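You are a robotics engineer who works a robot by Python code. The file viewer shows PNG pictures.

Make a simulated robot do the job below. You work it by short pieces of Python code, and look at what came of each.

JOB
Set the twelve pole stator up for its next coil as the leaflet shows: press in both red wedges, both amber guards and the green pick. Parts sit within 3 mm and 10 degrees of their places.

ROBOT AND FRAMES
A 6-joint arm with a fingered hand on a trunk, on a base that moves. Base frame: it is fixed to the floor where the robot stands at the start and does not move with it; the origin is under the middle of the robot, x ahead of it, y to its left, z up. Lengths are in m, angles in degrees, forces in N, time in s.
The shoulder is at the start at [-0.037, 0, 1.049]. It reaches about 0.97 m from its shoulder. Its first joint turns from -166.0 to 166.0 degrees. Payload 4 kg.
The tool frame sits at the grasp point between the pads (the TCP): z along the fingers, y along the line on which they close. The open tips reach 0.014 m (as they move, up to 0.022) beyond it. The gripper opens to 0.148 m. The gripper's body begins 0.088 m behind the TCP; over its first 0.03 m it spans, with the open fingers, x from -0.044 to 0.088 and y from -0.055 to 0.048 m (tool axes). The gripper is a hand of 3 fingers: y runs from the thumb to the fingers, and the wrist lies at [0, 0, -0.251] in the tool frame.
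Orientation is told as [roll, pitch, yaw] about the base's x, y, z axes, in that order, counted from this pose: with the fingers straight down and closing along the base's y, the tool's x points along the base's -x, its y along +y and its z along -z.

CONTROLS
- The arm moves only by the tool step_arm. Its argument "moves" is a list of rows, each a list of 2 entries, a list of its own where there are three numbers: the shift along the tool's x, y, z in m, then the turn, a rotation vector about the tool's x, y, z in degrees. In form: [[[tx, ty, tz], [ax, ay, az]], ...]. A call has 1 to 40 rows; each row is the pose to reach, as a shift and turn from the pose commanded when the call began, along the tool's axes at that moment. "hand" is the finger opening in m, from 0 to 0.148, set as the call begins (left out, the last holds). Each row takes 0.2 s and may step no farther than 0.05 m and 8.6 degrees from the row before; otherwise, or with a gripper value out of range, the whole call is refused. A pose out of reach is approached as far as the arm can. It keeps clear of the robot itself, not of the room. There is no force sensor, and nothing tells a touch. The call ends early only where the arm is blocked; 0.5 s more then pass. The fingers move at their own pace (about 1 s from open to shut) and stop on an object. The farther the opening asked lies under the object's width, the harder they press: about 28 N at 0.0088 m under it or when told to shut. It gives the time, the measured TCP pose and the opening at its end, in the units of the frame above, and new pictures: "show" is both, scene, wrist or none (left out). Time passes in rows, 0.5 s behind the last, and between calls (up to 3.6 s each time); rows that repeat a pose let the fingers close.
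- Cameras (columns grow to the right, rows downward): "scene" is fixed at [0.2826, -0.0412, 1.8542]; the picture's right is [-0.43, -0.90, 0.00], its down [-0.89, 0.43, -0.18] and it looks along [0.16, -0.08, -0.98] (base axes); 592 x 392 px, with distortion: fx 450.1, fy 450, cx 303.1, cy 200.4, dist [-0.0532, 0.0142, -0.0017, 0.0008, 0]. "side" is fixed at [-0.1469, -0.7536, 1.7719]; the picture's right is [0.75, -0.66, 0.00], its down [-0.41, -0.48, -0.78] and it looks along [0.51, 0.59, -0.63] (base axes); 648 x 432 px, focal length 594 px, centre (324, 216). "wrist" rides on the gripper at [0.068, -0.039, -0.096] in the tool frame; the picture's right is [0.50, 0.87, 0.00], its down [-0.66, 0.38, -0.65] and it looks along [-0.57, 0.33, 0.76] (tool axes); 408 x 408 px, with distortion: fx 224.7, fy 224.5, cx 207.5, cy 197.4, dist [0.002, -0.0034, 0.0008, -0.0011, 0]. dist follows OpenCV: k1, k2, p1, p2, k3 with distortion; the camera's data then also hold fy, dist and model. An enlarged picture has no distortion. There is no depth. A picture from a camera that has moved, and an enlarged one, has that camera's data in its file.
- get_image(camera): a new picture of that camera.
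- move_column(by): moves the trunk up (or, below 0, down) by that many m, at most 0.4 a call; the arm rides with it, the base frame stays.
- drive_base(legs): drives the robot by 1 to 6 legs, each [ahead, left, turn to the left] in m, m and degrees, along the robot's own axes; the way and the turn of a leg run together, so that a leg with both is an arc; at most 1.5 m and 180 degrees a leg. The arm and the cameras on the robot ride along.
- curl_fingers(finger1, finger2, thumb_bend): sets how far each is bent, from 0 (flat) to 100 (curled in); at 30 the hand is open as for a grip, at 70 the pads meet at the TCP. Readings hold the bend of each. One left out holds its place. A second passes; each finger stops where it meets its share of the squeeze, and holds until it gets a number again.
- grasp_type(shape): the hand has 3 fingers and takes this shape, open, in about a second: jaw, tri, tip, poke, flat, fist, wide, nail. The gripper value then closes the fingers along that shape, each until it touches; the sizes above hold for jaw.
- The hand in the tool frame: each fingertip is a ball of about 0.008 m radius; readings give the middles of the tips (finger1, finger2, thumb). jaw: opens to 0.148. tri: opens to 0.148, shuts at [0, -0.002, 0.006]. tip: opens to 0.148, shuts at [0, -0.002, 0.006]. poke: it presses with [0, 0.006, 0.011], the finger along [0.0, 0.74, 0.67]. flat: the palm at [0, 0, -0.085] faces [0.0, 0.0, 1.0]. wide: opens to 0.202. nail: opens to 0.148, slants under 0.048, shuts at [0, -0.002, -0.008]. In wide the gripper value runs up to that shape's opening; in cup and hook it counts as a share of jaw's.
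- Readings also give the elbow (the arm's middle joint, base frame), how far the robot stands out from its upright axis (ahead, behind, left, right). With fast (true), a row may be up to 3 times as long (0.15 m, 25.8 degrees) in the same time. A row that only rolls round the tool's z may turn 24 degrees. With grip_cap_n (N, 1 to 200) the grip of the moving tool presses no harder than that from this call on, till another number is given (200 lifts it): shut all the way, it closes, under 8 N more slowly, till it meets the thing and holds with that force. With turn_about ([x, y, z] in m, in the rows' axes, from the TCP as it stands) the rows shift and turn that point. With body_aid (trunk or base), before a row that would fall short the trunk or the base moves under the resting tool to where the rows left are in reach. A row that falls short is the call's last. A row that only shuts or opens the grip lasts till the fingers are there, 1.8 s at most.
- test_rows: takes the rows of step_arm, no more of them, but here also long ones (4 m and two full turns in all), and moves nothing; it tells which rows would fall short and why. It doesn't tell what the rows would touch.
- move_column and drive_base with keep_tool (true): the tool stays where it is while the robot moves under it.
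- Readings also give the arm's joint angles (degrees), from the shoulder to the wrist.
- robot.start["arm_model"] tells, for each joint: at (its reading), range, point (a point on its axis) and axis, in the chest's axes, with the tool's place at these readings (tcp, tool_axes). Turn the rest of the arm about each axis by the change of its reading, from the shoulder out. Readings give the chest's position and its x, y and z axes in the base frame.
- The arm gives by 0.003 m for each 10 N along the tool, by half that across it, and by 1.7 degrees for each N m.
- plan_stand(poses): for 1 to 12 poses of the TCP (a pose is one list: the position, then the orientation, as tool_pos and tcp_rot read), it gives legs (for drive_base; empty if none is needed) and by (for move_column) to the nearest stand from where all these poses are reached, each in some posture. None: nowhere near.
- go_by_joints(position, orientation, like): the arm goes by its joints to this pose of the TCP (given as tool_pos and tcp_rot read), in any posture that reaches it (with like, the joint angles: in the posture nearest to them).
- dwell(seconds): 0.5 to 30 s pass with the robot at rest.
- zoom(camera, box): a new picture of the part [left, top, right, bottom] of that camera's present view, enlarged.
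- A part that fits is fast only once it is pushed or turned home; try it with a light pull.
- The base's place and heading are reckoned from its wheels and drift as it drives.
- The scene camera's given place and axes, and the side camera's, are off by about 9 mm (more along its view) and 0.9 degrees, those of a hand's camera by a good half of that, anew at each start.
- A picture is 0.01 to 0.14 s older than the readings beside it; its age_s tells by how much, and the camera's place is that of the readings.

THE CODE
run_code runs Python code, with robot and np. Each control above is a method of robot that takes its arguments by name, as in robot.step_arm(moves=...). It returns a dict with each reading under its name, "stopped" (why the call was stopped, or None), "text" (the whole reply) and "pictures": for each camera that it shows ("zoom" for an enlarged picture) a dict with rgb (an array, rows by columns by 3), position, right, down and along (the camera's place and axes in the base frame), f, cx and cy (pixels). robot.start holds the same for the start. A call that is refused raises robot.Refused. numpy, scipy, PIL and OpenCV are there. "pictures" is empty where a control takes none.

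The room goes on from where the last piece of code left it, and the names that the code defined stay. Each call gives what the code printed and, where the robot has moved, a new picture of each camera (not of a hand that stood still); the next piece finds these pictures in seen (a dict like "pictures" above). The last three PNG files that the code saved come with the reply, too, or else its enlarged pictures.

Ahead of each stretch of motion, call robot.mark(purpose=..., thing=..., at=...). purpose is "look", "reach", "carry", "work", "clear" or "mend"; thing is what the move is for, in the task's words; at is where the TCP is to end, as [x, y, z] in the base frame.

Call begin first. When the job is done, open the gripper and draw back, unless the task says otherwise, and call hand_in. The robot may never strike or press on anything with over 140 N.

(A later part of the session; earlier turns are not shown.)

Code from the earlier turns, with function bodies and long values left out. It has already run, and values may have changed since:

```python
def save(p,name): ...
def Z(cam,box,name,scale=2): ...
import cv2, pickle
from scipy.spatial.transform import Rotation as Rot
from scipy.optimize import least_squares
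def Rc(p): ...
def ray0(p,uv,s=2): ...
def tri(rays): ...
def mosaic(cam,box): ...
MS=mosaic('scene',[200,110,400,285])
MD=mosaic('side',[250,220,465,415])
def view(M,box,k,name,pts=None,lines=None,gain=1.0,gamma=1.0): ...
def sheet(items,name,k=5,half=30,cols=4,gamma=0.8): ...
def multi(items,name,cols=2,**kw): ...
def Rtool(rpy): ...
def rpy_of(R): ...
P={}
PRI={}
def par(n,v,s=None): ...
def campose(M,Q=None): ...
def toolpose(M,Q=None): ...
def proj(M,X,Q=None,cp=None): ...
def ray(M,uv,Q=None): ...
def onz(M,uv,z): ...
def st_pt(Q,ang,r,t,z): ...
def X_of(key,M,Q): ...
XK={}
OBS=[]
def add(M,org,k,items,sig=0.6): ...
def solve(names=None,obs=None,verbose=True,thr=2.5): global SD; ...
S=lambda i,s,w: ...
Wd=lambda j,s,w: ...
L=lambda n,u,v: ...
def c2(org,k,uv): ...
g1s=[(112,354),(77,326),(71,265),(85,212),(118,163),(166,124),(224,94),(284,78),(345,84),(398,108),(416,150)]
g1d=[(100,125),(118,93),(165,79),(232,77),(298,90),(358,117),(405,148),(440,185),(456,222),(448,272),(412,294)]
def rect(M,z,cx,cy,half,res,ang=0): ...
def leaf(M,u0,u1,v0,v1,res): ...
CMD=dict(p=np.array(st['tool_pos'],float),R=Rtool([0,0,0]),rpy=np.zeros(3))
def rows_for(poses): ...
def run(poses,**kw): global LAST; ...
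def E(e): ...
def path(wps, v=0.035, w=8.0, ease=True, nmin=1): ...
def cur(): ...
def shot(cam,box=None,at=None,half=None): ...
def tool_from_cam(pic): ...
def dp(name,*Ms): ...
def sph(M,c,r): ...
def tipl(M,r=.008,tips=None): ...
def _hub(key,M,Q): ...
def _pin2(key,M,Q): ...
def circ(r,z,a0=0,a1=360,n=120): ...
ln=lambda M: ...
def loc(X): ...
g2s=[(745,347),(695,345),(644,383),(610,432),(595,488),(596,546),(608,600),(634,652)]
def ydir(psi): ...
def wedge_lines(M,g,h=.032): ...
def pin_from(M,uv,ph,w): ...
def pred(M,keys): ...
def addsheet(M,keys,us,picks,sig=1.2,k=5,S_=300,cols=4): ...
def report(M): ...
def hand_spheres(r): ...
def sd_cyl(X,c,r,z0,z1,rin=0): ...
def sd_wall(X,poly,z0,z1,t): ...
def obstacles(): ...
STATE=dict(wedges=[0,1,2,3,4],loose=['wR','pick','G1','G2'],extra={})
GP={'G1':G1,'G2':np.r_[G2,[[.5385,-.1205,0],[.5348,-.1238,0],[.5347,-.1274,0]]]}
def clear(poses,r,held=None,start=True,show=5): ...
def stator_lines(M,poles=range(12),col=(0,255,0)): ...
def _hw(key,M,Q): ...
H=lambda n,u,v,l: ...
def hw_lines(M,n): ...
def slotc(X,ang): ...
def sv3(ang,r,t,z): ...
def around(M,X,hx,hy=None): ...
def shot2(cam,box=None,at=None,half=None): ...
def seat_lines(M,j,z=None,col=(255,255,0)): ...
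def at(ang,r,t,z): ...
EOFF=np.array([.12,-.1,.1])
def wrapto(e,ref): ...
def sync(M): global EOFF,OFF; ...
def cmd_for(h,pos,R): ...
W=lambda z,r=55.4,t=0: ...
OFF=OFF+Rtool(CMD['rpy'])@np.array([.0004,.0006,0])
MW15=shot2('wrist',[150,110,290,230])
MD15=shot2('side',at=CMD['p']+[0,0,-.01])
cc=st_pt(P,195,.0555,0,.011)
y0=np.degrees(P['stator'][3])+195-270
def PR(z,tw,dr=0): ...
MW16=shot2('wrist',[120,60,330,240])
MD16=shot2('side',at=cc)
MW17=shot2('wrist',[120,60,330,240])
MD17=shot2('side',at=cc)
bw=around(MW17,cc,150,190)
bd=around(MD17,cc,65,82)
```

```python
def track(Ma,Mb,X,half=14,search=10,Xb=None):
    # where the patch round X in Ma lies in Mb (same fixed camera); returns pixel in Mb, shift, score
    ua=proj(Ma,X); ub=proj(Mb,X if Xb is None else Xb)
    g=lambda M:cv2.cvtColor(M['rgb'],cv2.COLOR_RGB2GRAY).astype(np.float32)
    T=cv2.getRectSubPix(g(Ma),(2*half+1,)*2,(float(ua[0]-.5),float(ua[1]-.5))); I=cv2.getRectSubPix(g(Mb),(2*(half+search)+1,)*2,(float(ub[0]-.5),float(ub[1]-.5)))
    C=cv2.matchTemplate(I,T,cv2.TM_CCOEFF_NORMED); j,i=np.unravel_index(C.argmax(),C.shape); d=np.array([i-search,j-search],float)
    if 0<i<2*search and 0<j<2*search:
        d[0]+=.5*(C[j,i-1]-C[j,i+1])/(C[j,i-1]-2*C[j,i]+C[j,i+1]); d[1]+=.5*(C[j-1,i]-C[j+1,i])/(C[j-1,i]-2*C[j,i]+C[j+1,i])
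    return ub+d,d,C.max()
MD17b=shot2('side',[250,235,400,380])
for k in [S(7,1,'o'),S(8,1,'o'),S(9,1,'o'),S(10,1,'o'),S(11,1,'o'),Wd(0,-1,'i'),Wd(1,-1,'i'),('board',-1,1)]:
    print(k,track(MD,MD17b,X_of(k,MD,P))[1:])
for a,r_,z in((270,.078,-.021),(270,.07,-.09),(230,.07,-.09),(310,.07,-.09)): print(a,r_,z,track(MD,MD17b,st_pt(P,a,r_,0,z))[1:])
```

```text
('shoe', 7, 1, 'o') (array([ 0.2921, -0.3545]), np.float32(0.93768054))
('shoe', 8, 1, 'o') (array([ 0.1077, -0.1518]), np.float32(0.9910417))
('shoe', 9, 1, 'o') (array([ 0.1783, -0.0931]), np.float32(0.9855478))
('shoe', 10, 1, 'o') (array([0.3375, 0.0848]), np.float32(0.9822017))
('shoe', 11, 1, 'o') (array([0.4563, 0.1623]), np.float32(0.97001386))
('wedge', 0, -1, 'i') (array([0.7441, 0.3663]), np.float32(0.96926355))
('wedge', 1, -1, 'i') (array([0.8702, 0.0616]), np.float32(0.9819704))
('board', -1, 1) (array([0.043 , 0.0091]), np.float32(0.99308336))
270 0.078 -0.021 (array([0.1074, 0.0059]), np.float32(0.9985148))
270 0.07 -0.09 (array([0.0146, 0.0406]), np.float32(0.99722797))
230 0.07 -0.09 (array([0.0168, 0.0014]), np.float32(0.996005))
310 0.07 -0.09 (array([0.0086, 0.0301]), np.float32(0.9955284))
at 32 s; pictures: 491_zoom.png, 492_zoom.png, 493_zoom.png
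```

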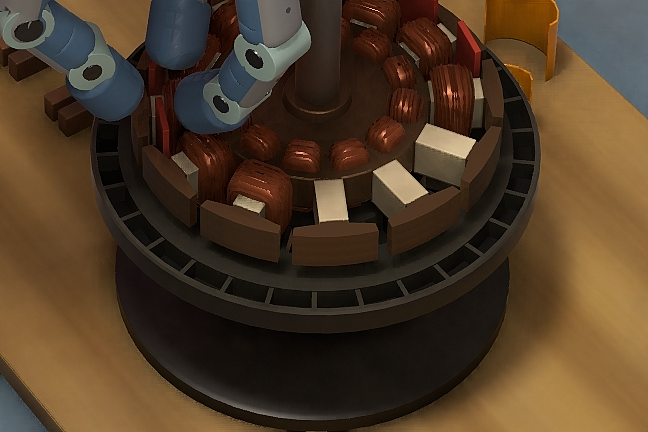

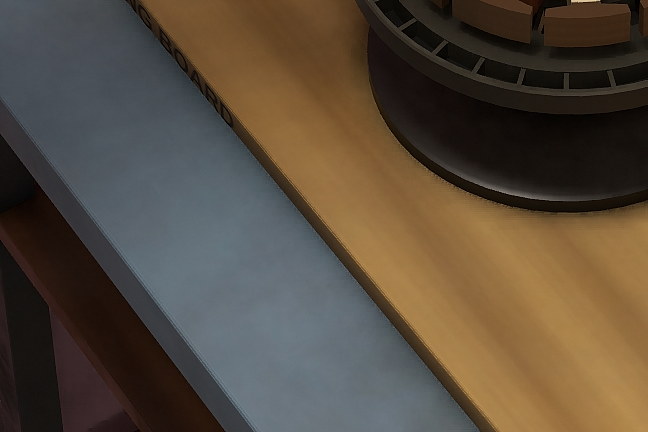

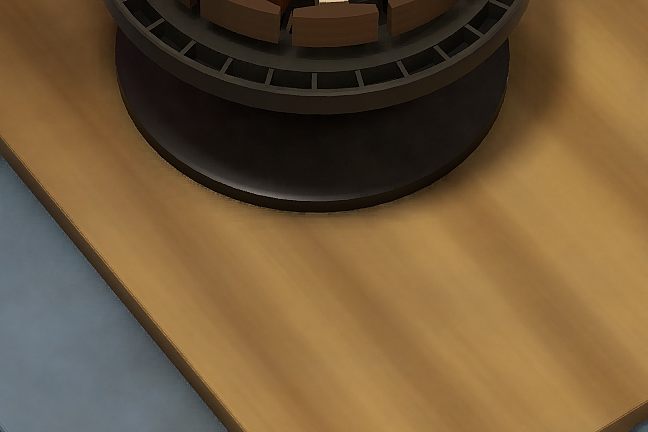

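```python
dp('dp17',MW17,MD17,MD17b); PRI['dp17']=(np.zeros(6),np.array([.0007]*3+[.002]*3))
add(MW17,bw[:2],2.6,[(S(6,1,'o'),(261,251)),(S(6,1,'i'),(331,290)),(S(7,-1,'b'),(219,181)),(S(7,-1,'o'),(213,329)),(S(7,-1,'i'),(283,360)),(S(8,-1,'o'),(84,874)),(S(8,-1,'i'),(156,874))],1.2)
solve(['dp17'],[o_ for o_ in OBS if o_[0].get('dp')=='dp17']); report(MW17); sync(MW17)
b2w=around(MW17,cc,70,80); b2d=around(MD17,cc,22,25)
multi([(MW17,b2w,6),(MD17,b2d,19)],'b.png',gamma=.6)
```

```text
rms(sig) 0.8245975818729843
true [ 0.4041 -0.113   0.937 ] [  -0.0025   -0.215  -112.373 ]  true-cmd mm [ 0.5029 -0.0436 -0.7365] true-read [-0.2264  0.2425 -0.1589] true-cam [0.0862 0.6729 0.5674] [   0.012     0.2145 -112.893 ]
at 32 s; pictures: b.png
```

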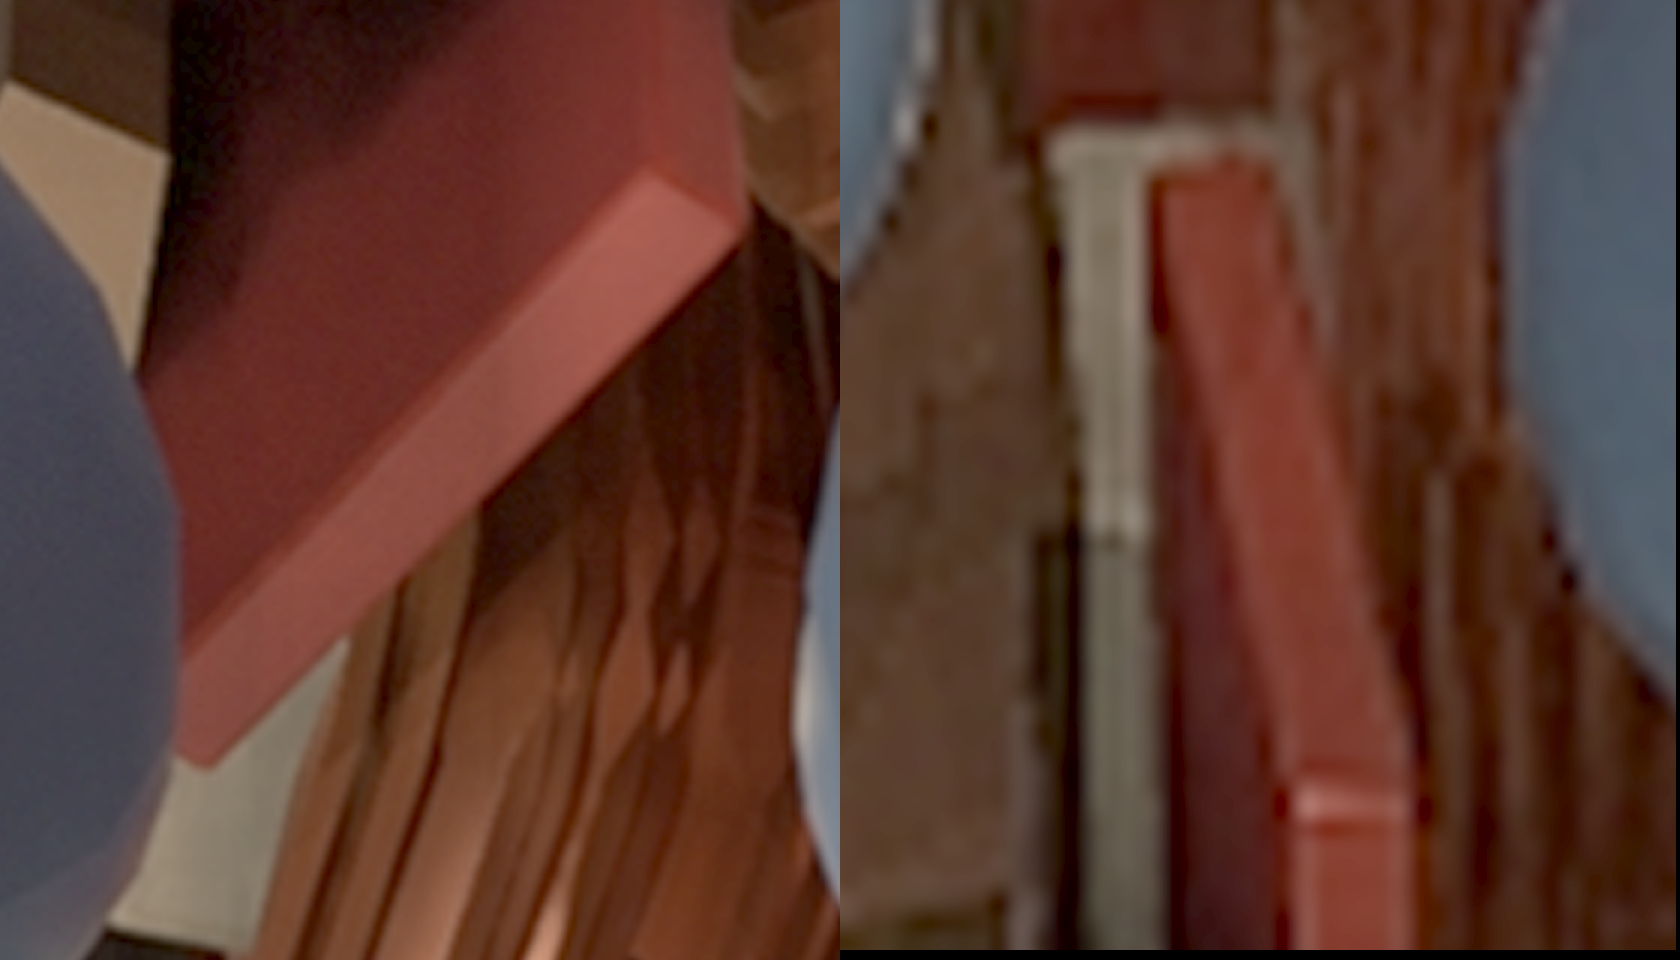

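```python
for a,b in(((650,166),(1150-840,175)),((747,222),(1270-840,155)),((205,775),(1412-840,797))):
    x,e=tri([ray(MW17,c2(b2w[:2],6,a)),ray(MD17,c2(b2d[:2],19,b))]); print(slotc(x,195),e)
z=P['stator'][2]+.011
A=np.array([slotc(onz(MW17,c2(b2w[:2],6,a),z),195) for a in((747,222),(205,775))]); print(A,np.degrees(np.arctan2(*(A[1]-A[0])[:2])))
A=np.array([slotc(onz(MD17,c2(b2d[:2],19,a),z),195) for a in((430,155),(572,797))]); print(A,np.degrees(np.arctan2(*(A[1]-A[0])[:2])))
view(MW17,[250,50,1260,1000],1.2,'a.png',lines=stator_lines(MW17,[4,5,6,7,8])+seat_lines(MW17,5)+seat_lines(MW17,4),gamma=.6)
```

```text
[55.2766 -7.8994 10.9528] [0.00016682946907897595, 0.00016682946907903705]
[53.0817 -7.7419 10.8583] [0.00016520582152229144, 0.00016520582152245412]
[55.6691  7.9604 10.9483] [4.165491360605824e-06, 4.16549136057778e-06]
[[53.3095 -7.8338 11.    ]
 [55.6915  7.9274 11.    ]] 8.594326434512494
[[52.9528 -7.6664 11.    ]
 [55.6806  8.0065 11.    ]] 9.873241116530732
at 32 s; pictures: a.png
```

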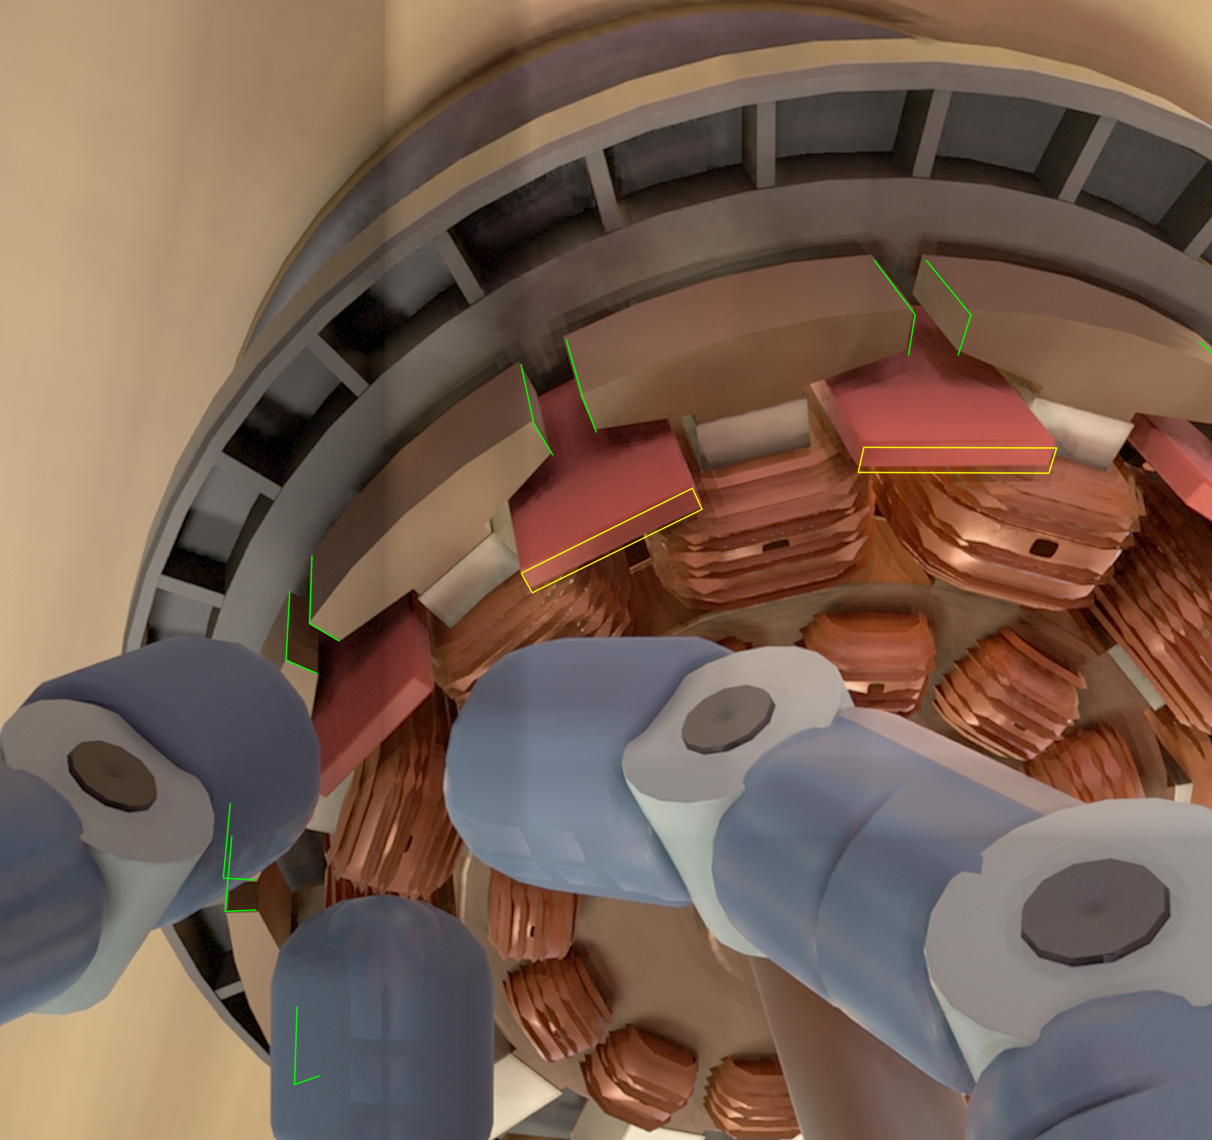

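```python
from scipy.ndimage import map_coordinates, gaussian_filter
def edgepts(M,a,b,search=5,n=None,sm=1.0,trim=.12,ch=None):
    if '_g%s'%sm not in M: M['_g%s'%sm]=gaussian_filter(M['rgb'].astype(float),(sm,sm,0))
    G=M['_g%s'%sm]; a=np.array(a,float);b=np.array(b,float); Ln=np.linalg.norm(b-a); t=(b-a)/Ln; nn=np.array([-t[1],t[0]])
    n=n or max(4,int(Ln/4)); s=np.arange(-search,search+.01,.25); out=[]
    for f in np.linspace(trim,1-trim,n):
        c=a+(b-a)*f; prof=0
        for k in(-1.5,0,1.5):
            q=c+k*t+s[:,None]*nn-.5
            prof=prof+np.stack([map_coordinates(G[...,i],[q[:,1],q[:,0]],order=1) for i in range(3)],1)/3
        g=np.linalg.norm(prof[4:]-prof[:-4],axis=1); j=g.argmax(); w=np.clip(g-.7*g[j],0,None); w[np.abs(np.arange(len(g))-j)>8]=0
        out.append(np.r_[c+nn*(s[2:-2]@w/w.sum()),g[j]])
    return np.array(out)
def line_ang(M,a,b,z,ang,**k):
    E_=edgepts(M,a,b,**k); X=np.array([slotc(onz(M,e[:2],P['stator'][2]+z),ang) for e in E_])
    s=least_squares(lambda p:X[:,0]-p[0]-p[1]*X[:,1],[55,0],loss='soft_l1',f_scale=.03)
    return round(np.degrees(np.arctan(s.x[1])),2),round(s.x[0],2),round(np.std(s.fun),3)
# better hand pose first: more corners
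add(MW17,(250,50),1.2,[(S(6,-1,'b'),(521,364)),(S(5,1,'b'),(566,339)),(S(5,-1,'b'),(872,256)),(S(5,-1,'o'),(914,313)),(S(4,1,'b'),(922,256))],1.2)
solve(['dp17'],[o_ for o_ in OBS if o_[0].get('dp')=='dp17']); report(MW17)
print('new inner',line_ang(MW17,c2(b2w[:2],6,(747,222)),c2(b2w[:2],6,(205,775)),.011,195))
print('new outer',line_ang(MW17,c2(b2w[:2],6,(650,166)),c2(b2w[:2],6,(180,655)),.011,195,search=4))
for j in(5,4,3):
    for w_ in 'io': print(j,w_,line_ang(MW17,*pred(MW17,[Wd(j,-1,w_),Wd(j,1,w_)]),.011,30*j+15,search=6))
save(dict(rgb=MW17['rgb'][:10,:10]),'a.png')
```

```text
rms(sig) 0.7881913215162953
true [ 0.4041 -0.113   0.9371] [   0.0623   -0.1638 -112.5504]  true-cmd mm [ 0.4662 -0.0642 -0.6517] true-read [-0.263   0.222  -0.0741] true-cam [0.0496 0.6523 0.6523] [   0.012     0.2145 -112.893 ]
new inner (np.float64(8.87), np.float64(54.38), np.float64(0.094))
new outer (np.float64(7.95), np.float64(56.5), np.float64(0.027))
5 i (np.float64(1.08), np.float64(54.57), np.float64(0.14))
5 o (np.float64(-0.59), np.float64(56.69), np.float64(0.08))
4 i (np.float64(-0.49), np.float64(54.76), np.float64(0.008))
4 o (np.float64(-0.4), np.float64(56.98), np.float64(0.102))
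code53:13: RuntimeWarning: invalid value encountered in scalar divide
  out.append(np.r_[c+nn*(s[2:-2]@w/w.sum()),g[j]])
Traceback (most recent call last):
  File "code53", line 25, in <module>
    for w_ in 'io': print(j,w_,line_ang(MW17,*pred(MW17,[Wd(j,-1,w_),Wd(j,1,w_)]),.011,30*j+15,search=6))
                               ~~~~~~~~^^^^^^^^^^^^^^^^^^^^^^^^^^^^^^^^^^^^^^^^^^^^^^^^^^^^^^^^^^^^^^^^^
  File "code53", line 17, in line_ang
    s=least_squares(lambda p:X[:,0]-p[0]-p[1]*X[:,1],[55,0],loss='soft_l1',f_scale=.03)
ValueError: Residuals are not finite in the initial point.
at 32 s; pictures: none, as the robot has not moved
```

```python
def avgshot(cam,n,**k):
    Ms=[shot2(cam,**k) for _ in range(n)]; M=Ms[0]; M['rgb']=np.mean([m['rgb'] for m in Ms],0).round().astype(np.uint8); return M
MW17a=avgshot('wrist',4,box=[180,110,248,178]); MW17a['pose']=toolpose(MW17)
MD17a=avgshot('side',4,at=cc); MD17a['pose']=toolpose(MW17)
sh=np.array([MW17a['cx']-MW17['cx'],MW17a['cy']-MW17['cy']]); shd=np.array([MD17a['cx']-MD17['cx'],MD17a['cy']-MD17['cy']])
segs={'inner':(c2(b2w[:2],6,(747,222))+sh,c2(b2w[:2],6,(205,775))+sh),'outer':(c2(b2w[:2],6,(650,166))+sh,c2(b2w[:2],6,(180,655))+sh)}
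pts=[]
for n,(a,b) in segs.items():
    E_=edgepts(MW17a,a,b,search=3.5,trim=.06); pts+=list(E_[:,:2]); X=np.array([slotc(onz(MW17a,e[:2],P['stator'][2]+.011),195) for e in E_]); print(n,np.round(X[:,0]-np.tan(np.radians(8.5))*X[:,1],2))
segd={'inner':(c2(b2d[:2],19,(430,155))+shd,c2(b2d[:2],19,(572,797))+shd),'outer':(c2(b2d[:2],19,(310,175))+shd,c2(b2d[:2],19,(455,800))+shd)}
ptd=[]
for n,(a,b) in segd.items():
    E_=edgepts(MD17a,a,b,search=2.5,n=12,sm=.6); ptd+=list(E_[:,:2]); X=np.array([slotc(onz(MD17a,e[:2],P['stator'][2]+.011),195) for e in E_]); print(n,np.round(X[:,0]-np.tan(np.radians(8.5))*X[:,1],2))
multi([(MW17a,around(MW17a,cc,70,80),6,dict(pts=pts)),(MD17a,around(MD17a,cc,22,25),19,dict(pts=ptd))],'b.png',gamma=.6)
```

```text
inner [54.35 54.35 54.36 54.37 54.37 54.36 54.37 54.38 54.38 54.39 54.4  54.4  54.4  54.41 54.41 54.41 54.41 54.48 54.48 54.49 54.48 54.46 54.42 54.51
 54.46 54.12 54.44 54.46 54.46 54.47 54.49 54.15]
outer [56.63 56.62 56.62 56.6  56.6  56.6  56.59 56.57 56.61 56.63 56.64 56.63 56.61 56.6  56.6  56.58 56.55 56.55 56.57 56.56 56.56 56.51 56.52 56.54
 56.51 56.5  56.53 56.54]
inner [53.79 53.68 53.63 54.2  54.23 54.25 54.18 54.22 54.29 54.29 54.3  54.31]
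outer [56.77 56.95 57.03 56.81 56.35 56.4  56.44 56.47 56.54 56.57 56.53 56.59]
at 32 s; pictures: b.png
```

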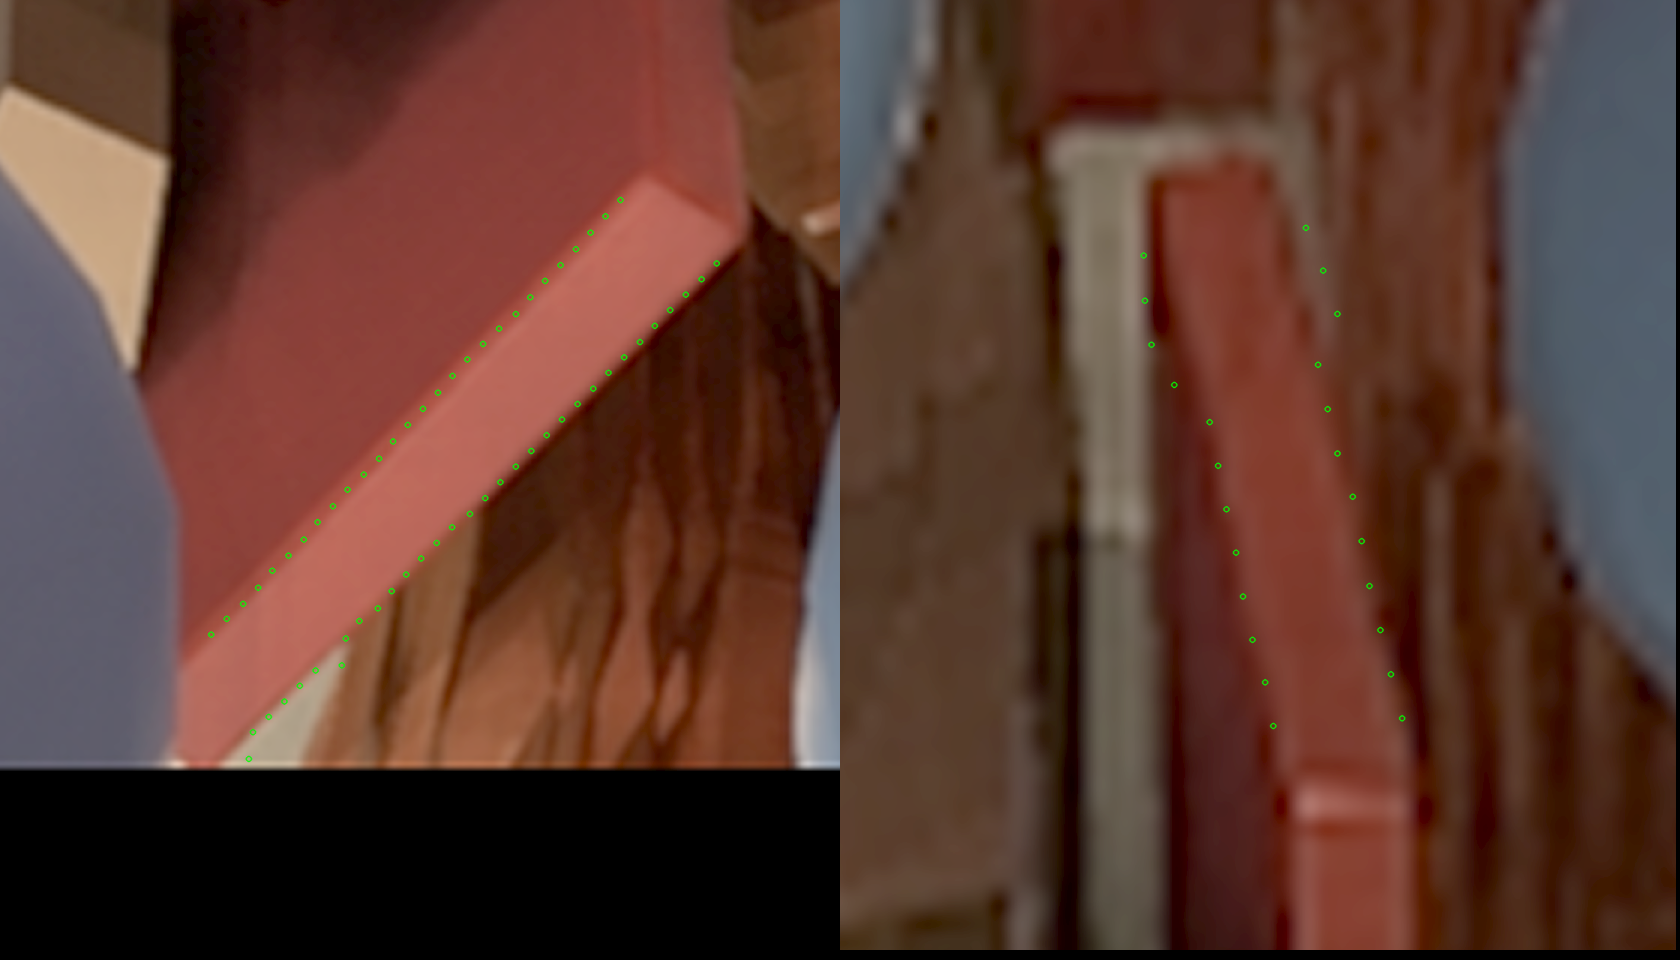

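```python
robot.mark(purpose='mend',thing='second red wedge',at=st_pt(P,195,.0596,0,.027).round(4).tolist())
def PR(z,tw,dr=0):
    a=np.radians(tw); return (at(195,55.5+3.8*np.cos(a)+dr,0+3.8*np.sin(a),z),np.array([0,0,y0+tw])-EOFF*[0,0,1])
r=run([PR(35,-6,-3),PR(34,-12,-.5),PR(32,-17),PR(29,-17),PR(25,-17),PR(22,-17)],hand=0.0)
MD18=shot2('side',at=cc); MW18=shot2('wrist',[120,60,330,240])
r=run([PR(22,-13),PR(22,-9),PR(22,-5)])
MD19=shot2('side',at=cc); MW19=shot2('wrist',[120,60,330,240])
def vlines(M,j,z0=.011,z1=-.005):
    out=[]
    for w_ in 'io':
        x=X_of(Wd(j,1,w_),M,P); out.append((proj(M,np.array([np.r_[x[:2],P['stator'][2]+z0],np.r_[x[:2],P['stator'][2]+z1]])),(255,255,0)))
    return out
multi([(M,around(M,cc+[0,0,-.005],45,55),6,dict(lines=vlines(M,6)+stator_lines(M,[7]))) for M in(MD17,MD18,MD19)],'b.png',cols=3,gamma=.6)
multi([(M,around(M,cc,190,220),2) for M in(MW18,MW19)],'a.png',gamma=.6)
```

```text
t 33.6 stopped None pos [0.3997, -0.109, 0.9298] err mm [0.594  1.2317 4.884 ] rot [0.3, 0.1, -129.9] w 0.0001
   tips [[0.0045, 0.003, 0.0062], [-0.006, 0.0031, 0.0061], [0.0008, -0.0071, 0.0053]] q [15.1, 11.0, 0.0, 111.6, 3.7, 47.2, 22.5] bend [71.0, 71.0, 70.0]
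t 34.7 stopped None pos [0.3981, -0.11, 0.9286] err mm [-0.5704  0.896   3.684 ] rot [0.4, 0.3, -117.6] w 0.0001
   tips [[0.0051, 0.0033, 0.006], [-0.006, 0.0031, 0.0061], [0.0008, -0.0071, 0.0053]] q [15.3, 10.9, 0.0, 111.7, 4.0, 47.2, 9.9] bend [71.0, 71.0, 70.0]
at 35 s; pictures: scene, wrist, side, b.png, a.png
```

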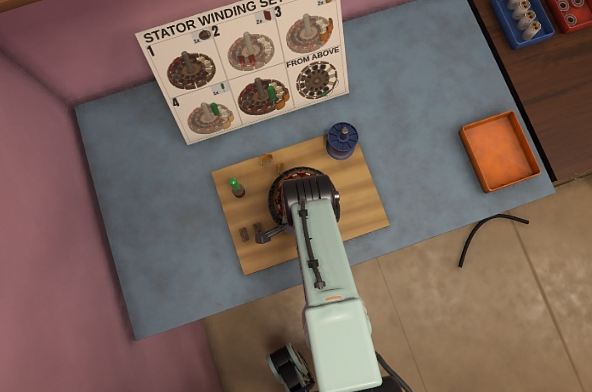

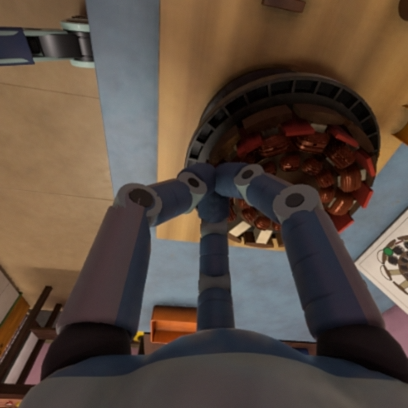

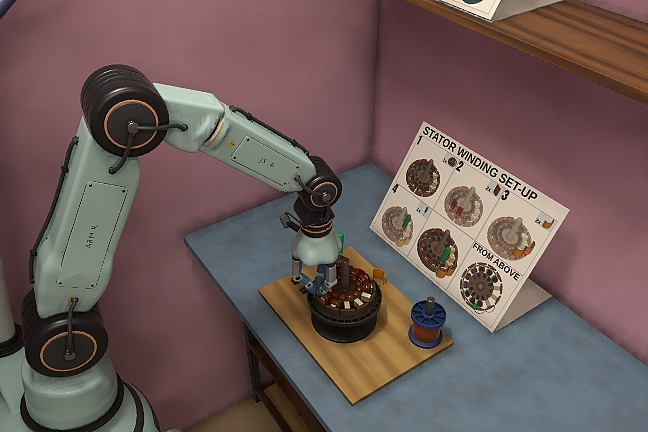

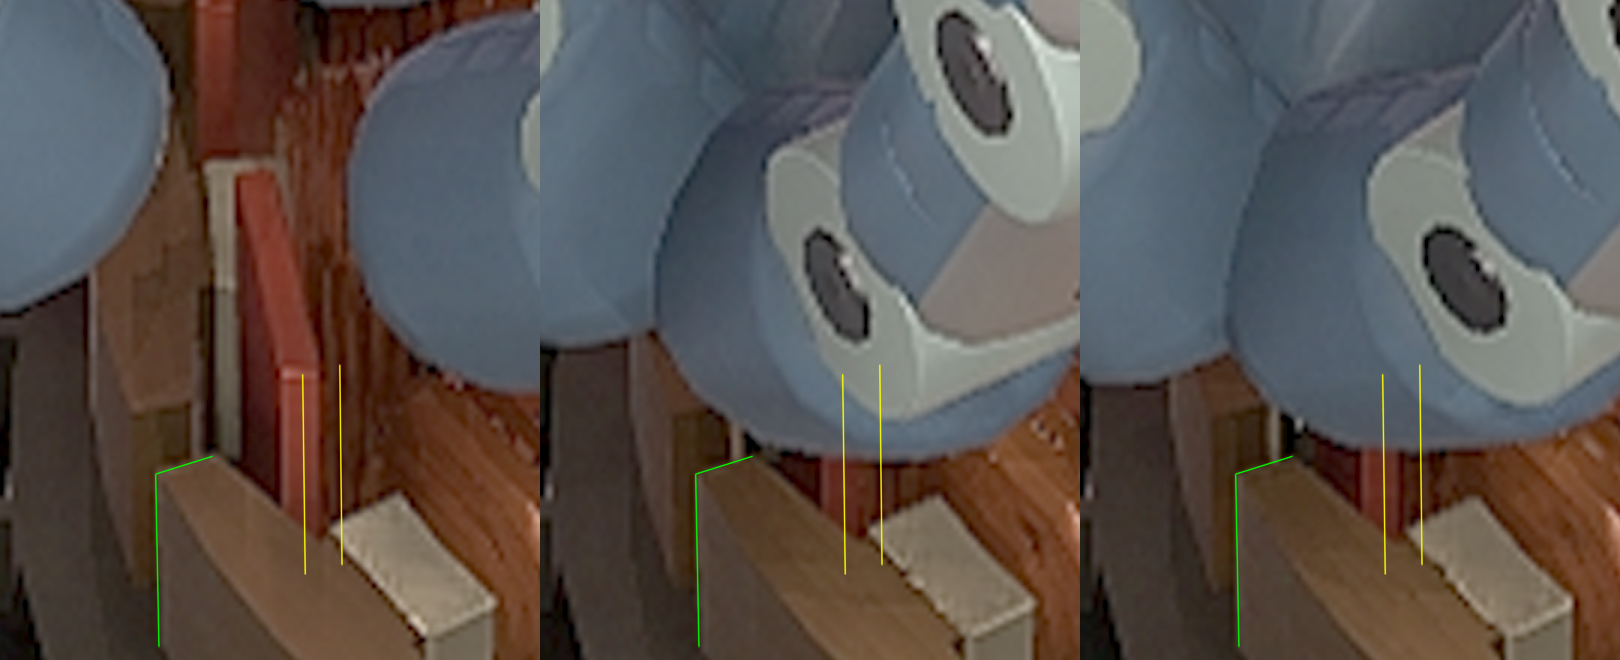

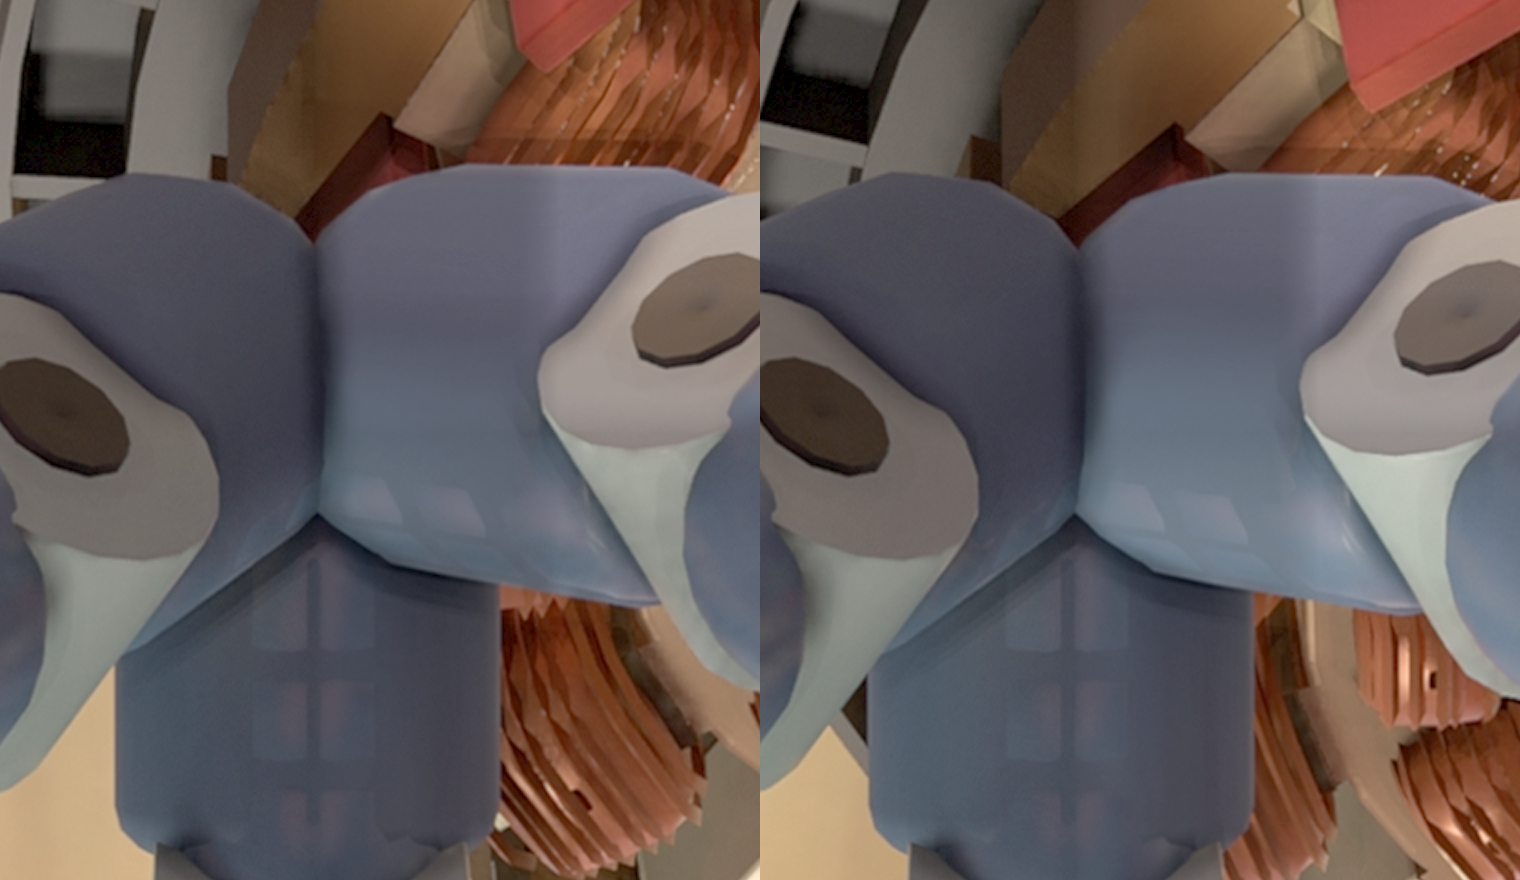

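```python
STATE['wedges'].append(6)
robot.mark(purpose='clear',thing='second red wedge',at=[.45,-.025,.965])
p1,e1=PR(34,-5)
ps=[PR(27,-5),(p1,e1)]
sv=dict(CMD); CMD.update(p=p1,rpy=e1)
ps+=path([(p1+[0,.012,.02],e1[2]+5),((.415,-.055,.966),-100),((.45,-.025,.966),-92)],v=.03)
CMD.update(sv); clear(ps[1:],16,start=False)
r=run(ps,hand=0.018)
MS20=avgshot('scene',6,box=[254,172,352,237]); MS20b=shot2('scene',[240,150,365,250]); MD20=shot2('side',[280,240,400,340])
view(MS20b,around(MS20b,P['stator'][:3],220),2.8,'a.png',lines=sum([seat_lines(MS20b,j) for j in range(7)],[]),gamma=.8)
view(MS20,around(MS20,st_pt(P,180,.055,0,.011),90,50),8,'b.png',gamma=.8)
```

```text
clearance: [('W5', 10.2, 'row0', 'sph20'), ('W6', 10.6, 'row0', 'sph41'), ('coils', 13.0, 'row0', 'sph20'), ('stator', 20.3, 'row0', 'sph20'), ('shaft', 25.1, 'row2', 'sph30')]
t 36.7 stopped None pos [0.452, -0.0254, 0.9652] err mm [ 2.  -0.4 -0.8] rot [0.0, 0.1, -91.9] w 0.0176
   tips [[0.0154, 0.0092, 0.006], [-0.0143, 0.0073, 0.0062], [0.0003, -0.0168, 0.006]] q [3.2, 12.9, 0.0, 100.8, 0.8, 56.0, -1.7] bend [65.0, 65.0, 65.0]
at 37 s; pictures: scene, wrist, side, a.png, b.png
```

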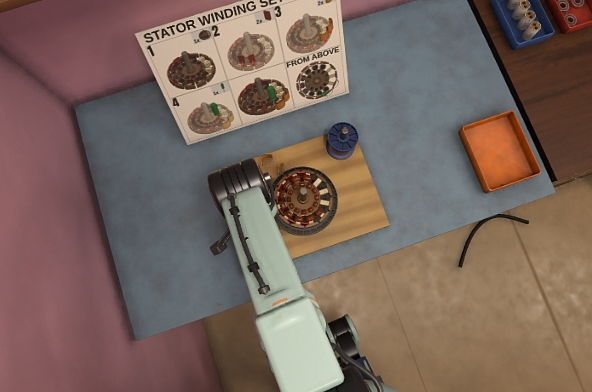

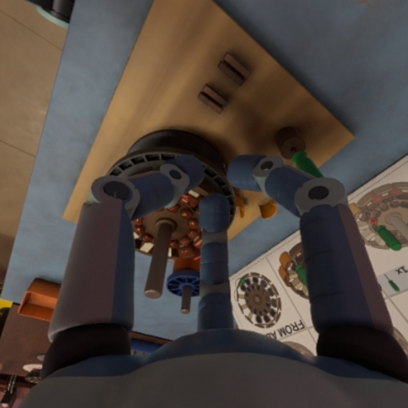

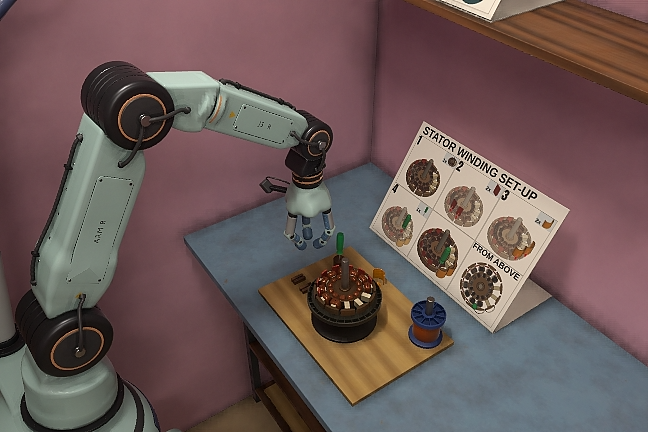

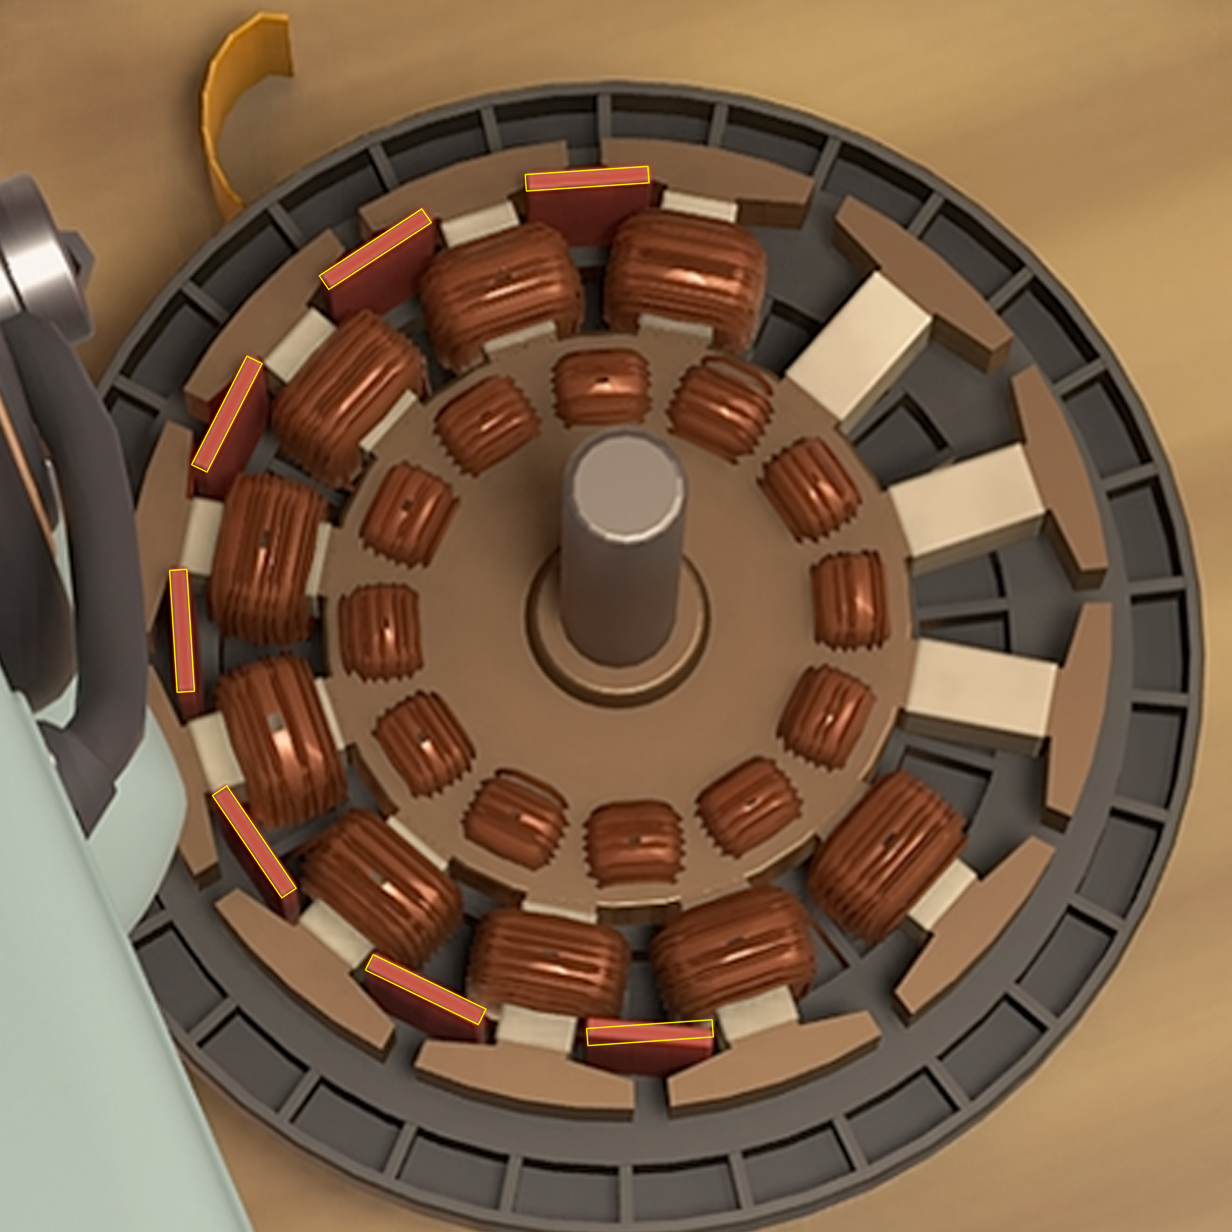

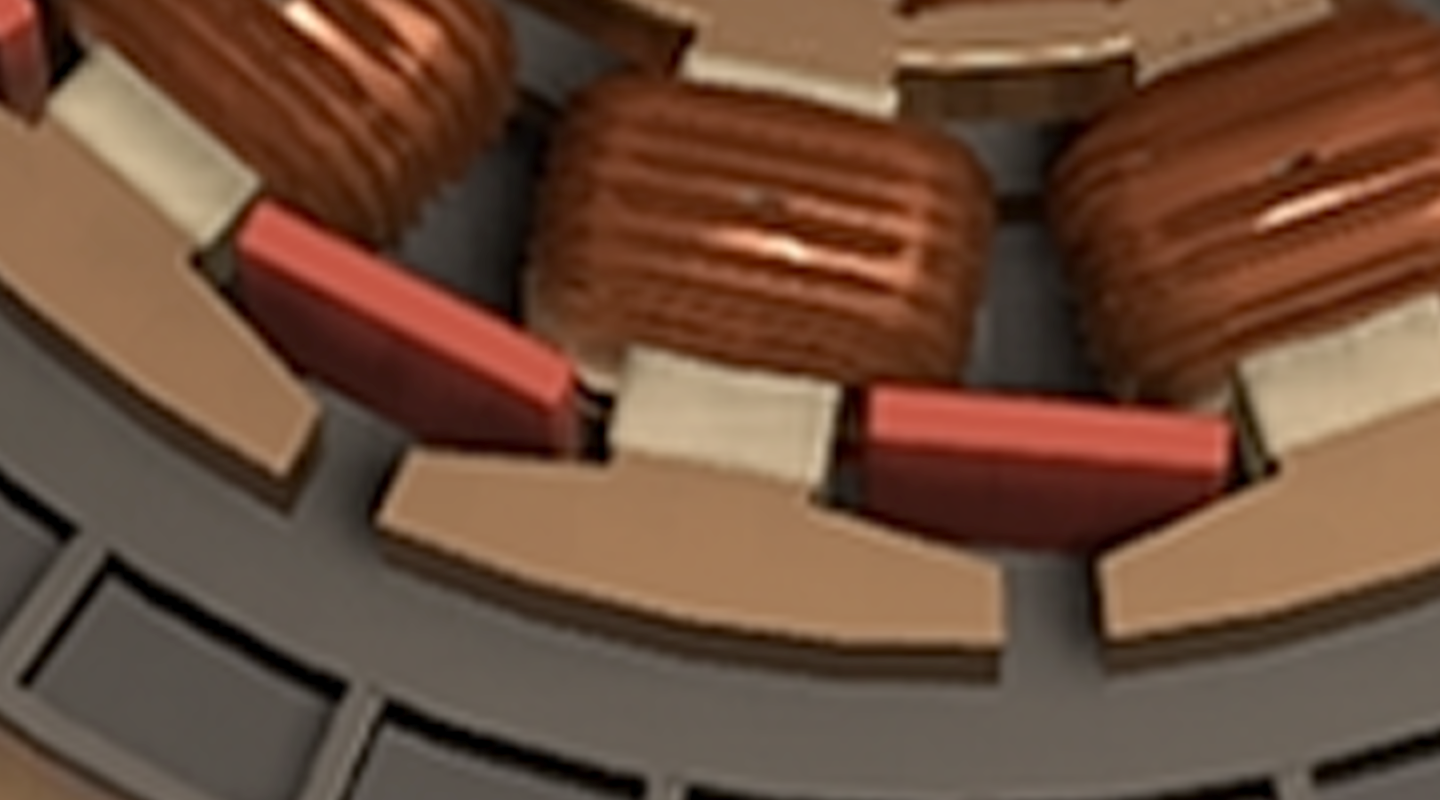

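```python
def wedge_twist(M,j,tw0=0):
    # centre line of the bright top face, by profiles across it
    G=M['rgb'].astype(float)[...,0]-.5*M['rgb'].astype(float)[...,1]
    rs=np.arange(-2.6,2.61,.02); out=[]
    for t in np.arange(-6.5,6.51,.25):
        X=np.array([st_pt(P,30*j+15,(55.5+r_+t*np.tan(np.radians(tw0)))/1e3,t/1e3,.011) for r_ in rs]); u=proj(M,X)-.5
        pr=map_coordinates(G,[u[:,1],u[:,0]],order=3,prefilter=True); g=np.gradient(pr)
        w1=np.clip(g-.5*g[rs<0].max(),0,None)*(rs<0); w2=np.clip(-g-.5*(-g[rs>0]).max(),0,None)*(rs>0)
        out.append((t,rs@w1/w1.sum(),rs@w2/w2.sum()))
    O=np.array(out); res=[]
    for c in(1,2):
        s=least_squares(lambda p:O[:,c]-p[0]-p[1]*O[:,0],[0,0],loss='soft_l1',f_scale=.03); res+=[np.degrees(np.arctan(s.x[1]+np.tan(np.radians(tw0)))),s.x[0],np.std(s.fun)]
    return np.round(res,2)
for j in range(7): print(j,wedge_twist(MS20,j,9 if j==6 else 0))
for k in [S(7,1,'o'),S(8,1,'o'),S(9,1,'o'),S(10,1,'o'),S(11,1,'o'),S(0,-1,'o'),S(5,1,'o'),('shaft',)]:
    print(k,track(MS,MS20b,X_of(k,MS,P))[1:])
save(dict(rgb=MW17['rgb'][:10,:10]),'a.png')
```

```text
0 [-0.15 -0.82  0.04  3.85  1.01  0.  ]
1 [-0.   -0.92  0.01  0.31  1.26  0.05]
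2 [-0.06 -1.06  0.02  0.42  1.17  0.02]
3 [ 0.4  -1.17  0.02 -0.3   1.1   0.02]
4 [-0.37 -1.27  0.03 -0.02  0.98  0.01]
5 [ 1.21 -1.29  0.03  1.17  0.95  0.01]
6 [ 9.14 -1.28  0.02  9.22  1.02  0.02]
('shoe', 7, 1, 'o') (array([-0.2007,  0.0177]), np.float32(0.99455416))
('shoe', 8, 1, 'o') (array([-0.0903,  0.2737]), np.float32(0.99272555))
('shoe', 9, 1, 'o') (array([0.1201, 0.2655]), np.float32(0.9922963))
('shoe', 10, 1, 'o') (array([0.1742, 0.3446]), np.float32(0.9889652))
('shoe', 11, 1, 'o') (array([ 0.1893, -0.0162]), np.float32(0.99189085))
('shoe', 0, -1, 'o') (array([ 0.1707, -0.0094]), np.float32(0.9885996))
('shoe', 5, 1, 'o') (array([-0.3395, -0.2067]), np.float32(0.9039451))
('shaft',) (array([-0.0043, -0.14  ]), np.float32(0.992267))
at 37 s; pictures: a.png
```

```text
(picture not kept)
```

```python
# guard shape: centre-line vertices (x, y) in its own frame, origin at the apex top; y outward, z down
def gv(Q,i):
    s=np.sign(i); k=abs(i); g=Q['gsh']
    return np.array([0,0.]) if k==0 else np.array([s*g[2*k-2],g[2*k-1]])
def _g(key,M,Q):
    _,n,i,lv=key[:4]; g=Q[n]; x=np.r_[gv(Q,i),lv*Q['gh'][0]]
    if len(key)>4:
        a=gv(Q,max(i-1,-5));b=gv(Q,min(i+1,5));t=(b-a)/np.linalg.norm(b-a); x[:2]+=key[4]*Q['gh'][1]/2*np.array([-t[1],t[0]])
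    if n[0]=='G': return g[:3]+Rtool([0,0,np.degrees(g[3])])@x
    tp,tR=toolpose(M,Q); return tp+tR@(g[:3]+Rot.from_rotvec(g[3:]).as_matrix()@x)
XK['g']=_g
par('gsh',[.005,-.0007,.0094,-.0028,.013,-.006,.0152,-.01,.0143,-.0134]); par('gh',[.030,.0009],[.0003,.0002])
par('G1',[.5975,-.1045,.841,np.radians(-81)]); par('G2',[.5517,-.1195,.841,np.radians(-19.5)])
Gk=lambda n,i,l=0,*s:('g',n,i,l)+s
# guard 1: end A (left, +y) is at +x of the guard frame
add(MS,(355,250),5,[(Gk('G1',5-i),u) for i,u in enumerate(g1s)],.7); add(MD,(720,275),5,[(Gk('G1',5-i),u) for i,u in enumerate(g1d)],.7)
add(MS,(355,250),5,[(Gk('G1',-5,1),(439,259)),(Gk('G1',5,1),(139,459)),(Gk('G2',-5,1),(754,455))],.8); add(MD,(720,275),5,[(Gk('G1',-5,1),(392,579))],.8)
add(MS,(355,250),5,[(Gk('G2',i-5),u) for i,u in enumerate(g2s)],.7); add(MD,(720,275),5,[(Gk('G2',-5),(327,571)),(Gk('G2',-4),(318,535)),(Gk('G2',-3),(258,505))],.8)
solve(['gsh','gh','G1','G2'],[o_ for o_ in OBS if o_[1][0]=='g'])
for n in('gsh','gh','G1','G2'): print(n,P[n]*1e3,SD[n]*1e3)
print(np.degrees([P['G1'][3],P['G2'][3]]),P['board'])
for n in('G1','G2'): GP[n]=np.array([X_of(Gk(n,i),MS,P) for i in range(-5,6)])
psi=np.degrees(P['G1'][3]); gG1=P['G1'][:3]+.0018*ydir(psi)+[0,0,.0015]
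OFF=np.array([.0003,-.0003,-.0003]); EOFF=np.array([0,0,.1])
ps=path([((.53,-.05,.962),-86),(gG1+[-.004,.003,.06]-OFF,psi),(gG1+[0,0,.018]-OFF,psi)],v=.03)
clear(ps,17); clear([(gG1,psi)],17,start=False); print(len(ps),robot.test_rows(moves=rows_for(ps))['text'])
```

```text
rms(sig) 0.695277617690282
gsh [  4.8035  -0.5026   9.2625  -2.207   12.8753  -5.2423  15.227   -9.4304  14.4179 -13.037 ] [0.1226 0.2168 0.1249 0.2168 0.1318 0.2296 0.1243 0.2274 0.1043 0.2148]
gh [30.0465  0.9   ] [0.2401 0.2   ]
G1 [  597.1237  -104.3242   841.0562 -1408.8296] [0.1977 0.0816 0.1522 4.9414]
G2 [ 551.7602 -119.3035  840.9624 -345.7438] [ 0.1518  0.1832  0.2989 10.5115]
[-80.72   -19.8097] [ 0.4737 -0.1364  0.8104 -0.1266  0.1296  0.1796]
clearance: [('G1', 9.3, 'row9', 'sph41'), ('plate', 16.1, 'row9', 'sph48'), ('G2', 20.3, 'row9', 'sph62'), ('stator', 22.9, 'row9', 'sph48'), ('W1', 29.1, 'row8', 'sph48')]
clearance: [('G1', 4.4, 'row0', 'sph20'), ('plate', 9.2, 'row0', 'sph48'), ('G2', 12.6, 'row0', 'sph58'), ('board', 15.6, 'row0', 'sph20'), ('pick', 17.3, 'row0', 'sph87')]
10 every row is in reach
fingertips at the last pose, as now bent (base frame): [[0.605, -0.087, 0.855], [0.609, -0.116, 0.855], [0.582, -0.106, 0.855]]
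at 37 s; pictures: scene, wrist, side
```

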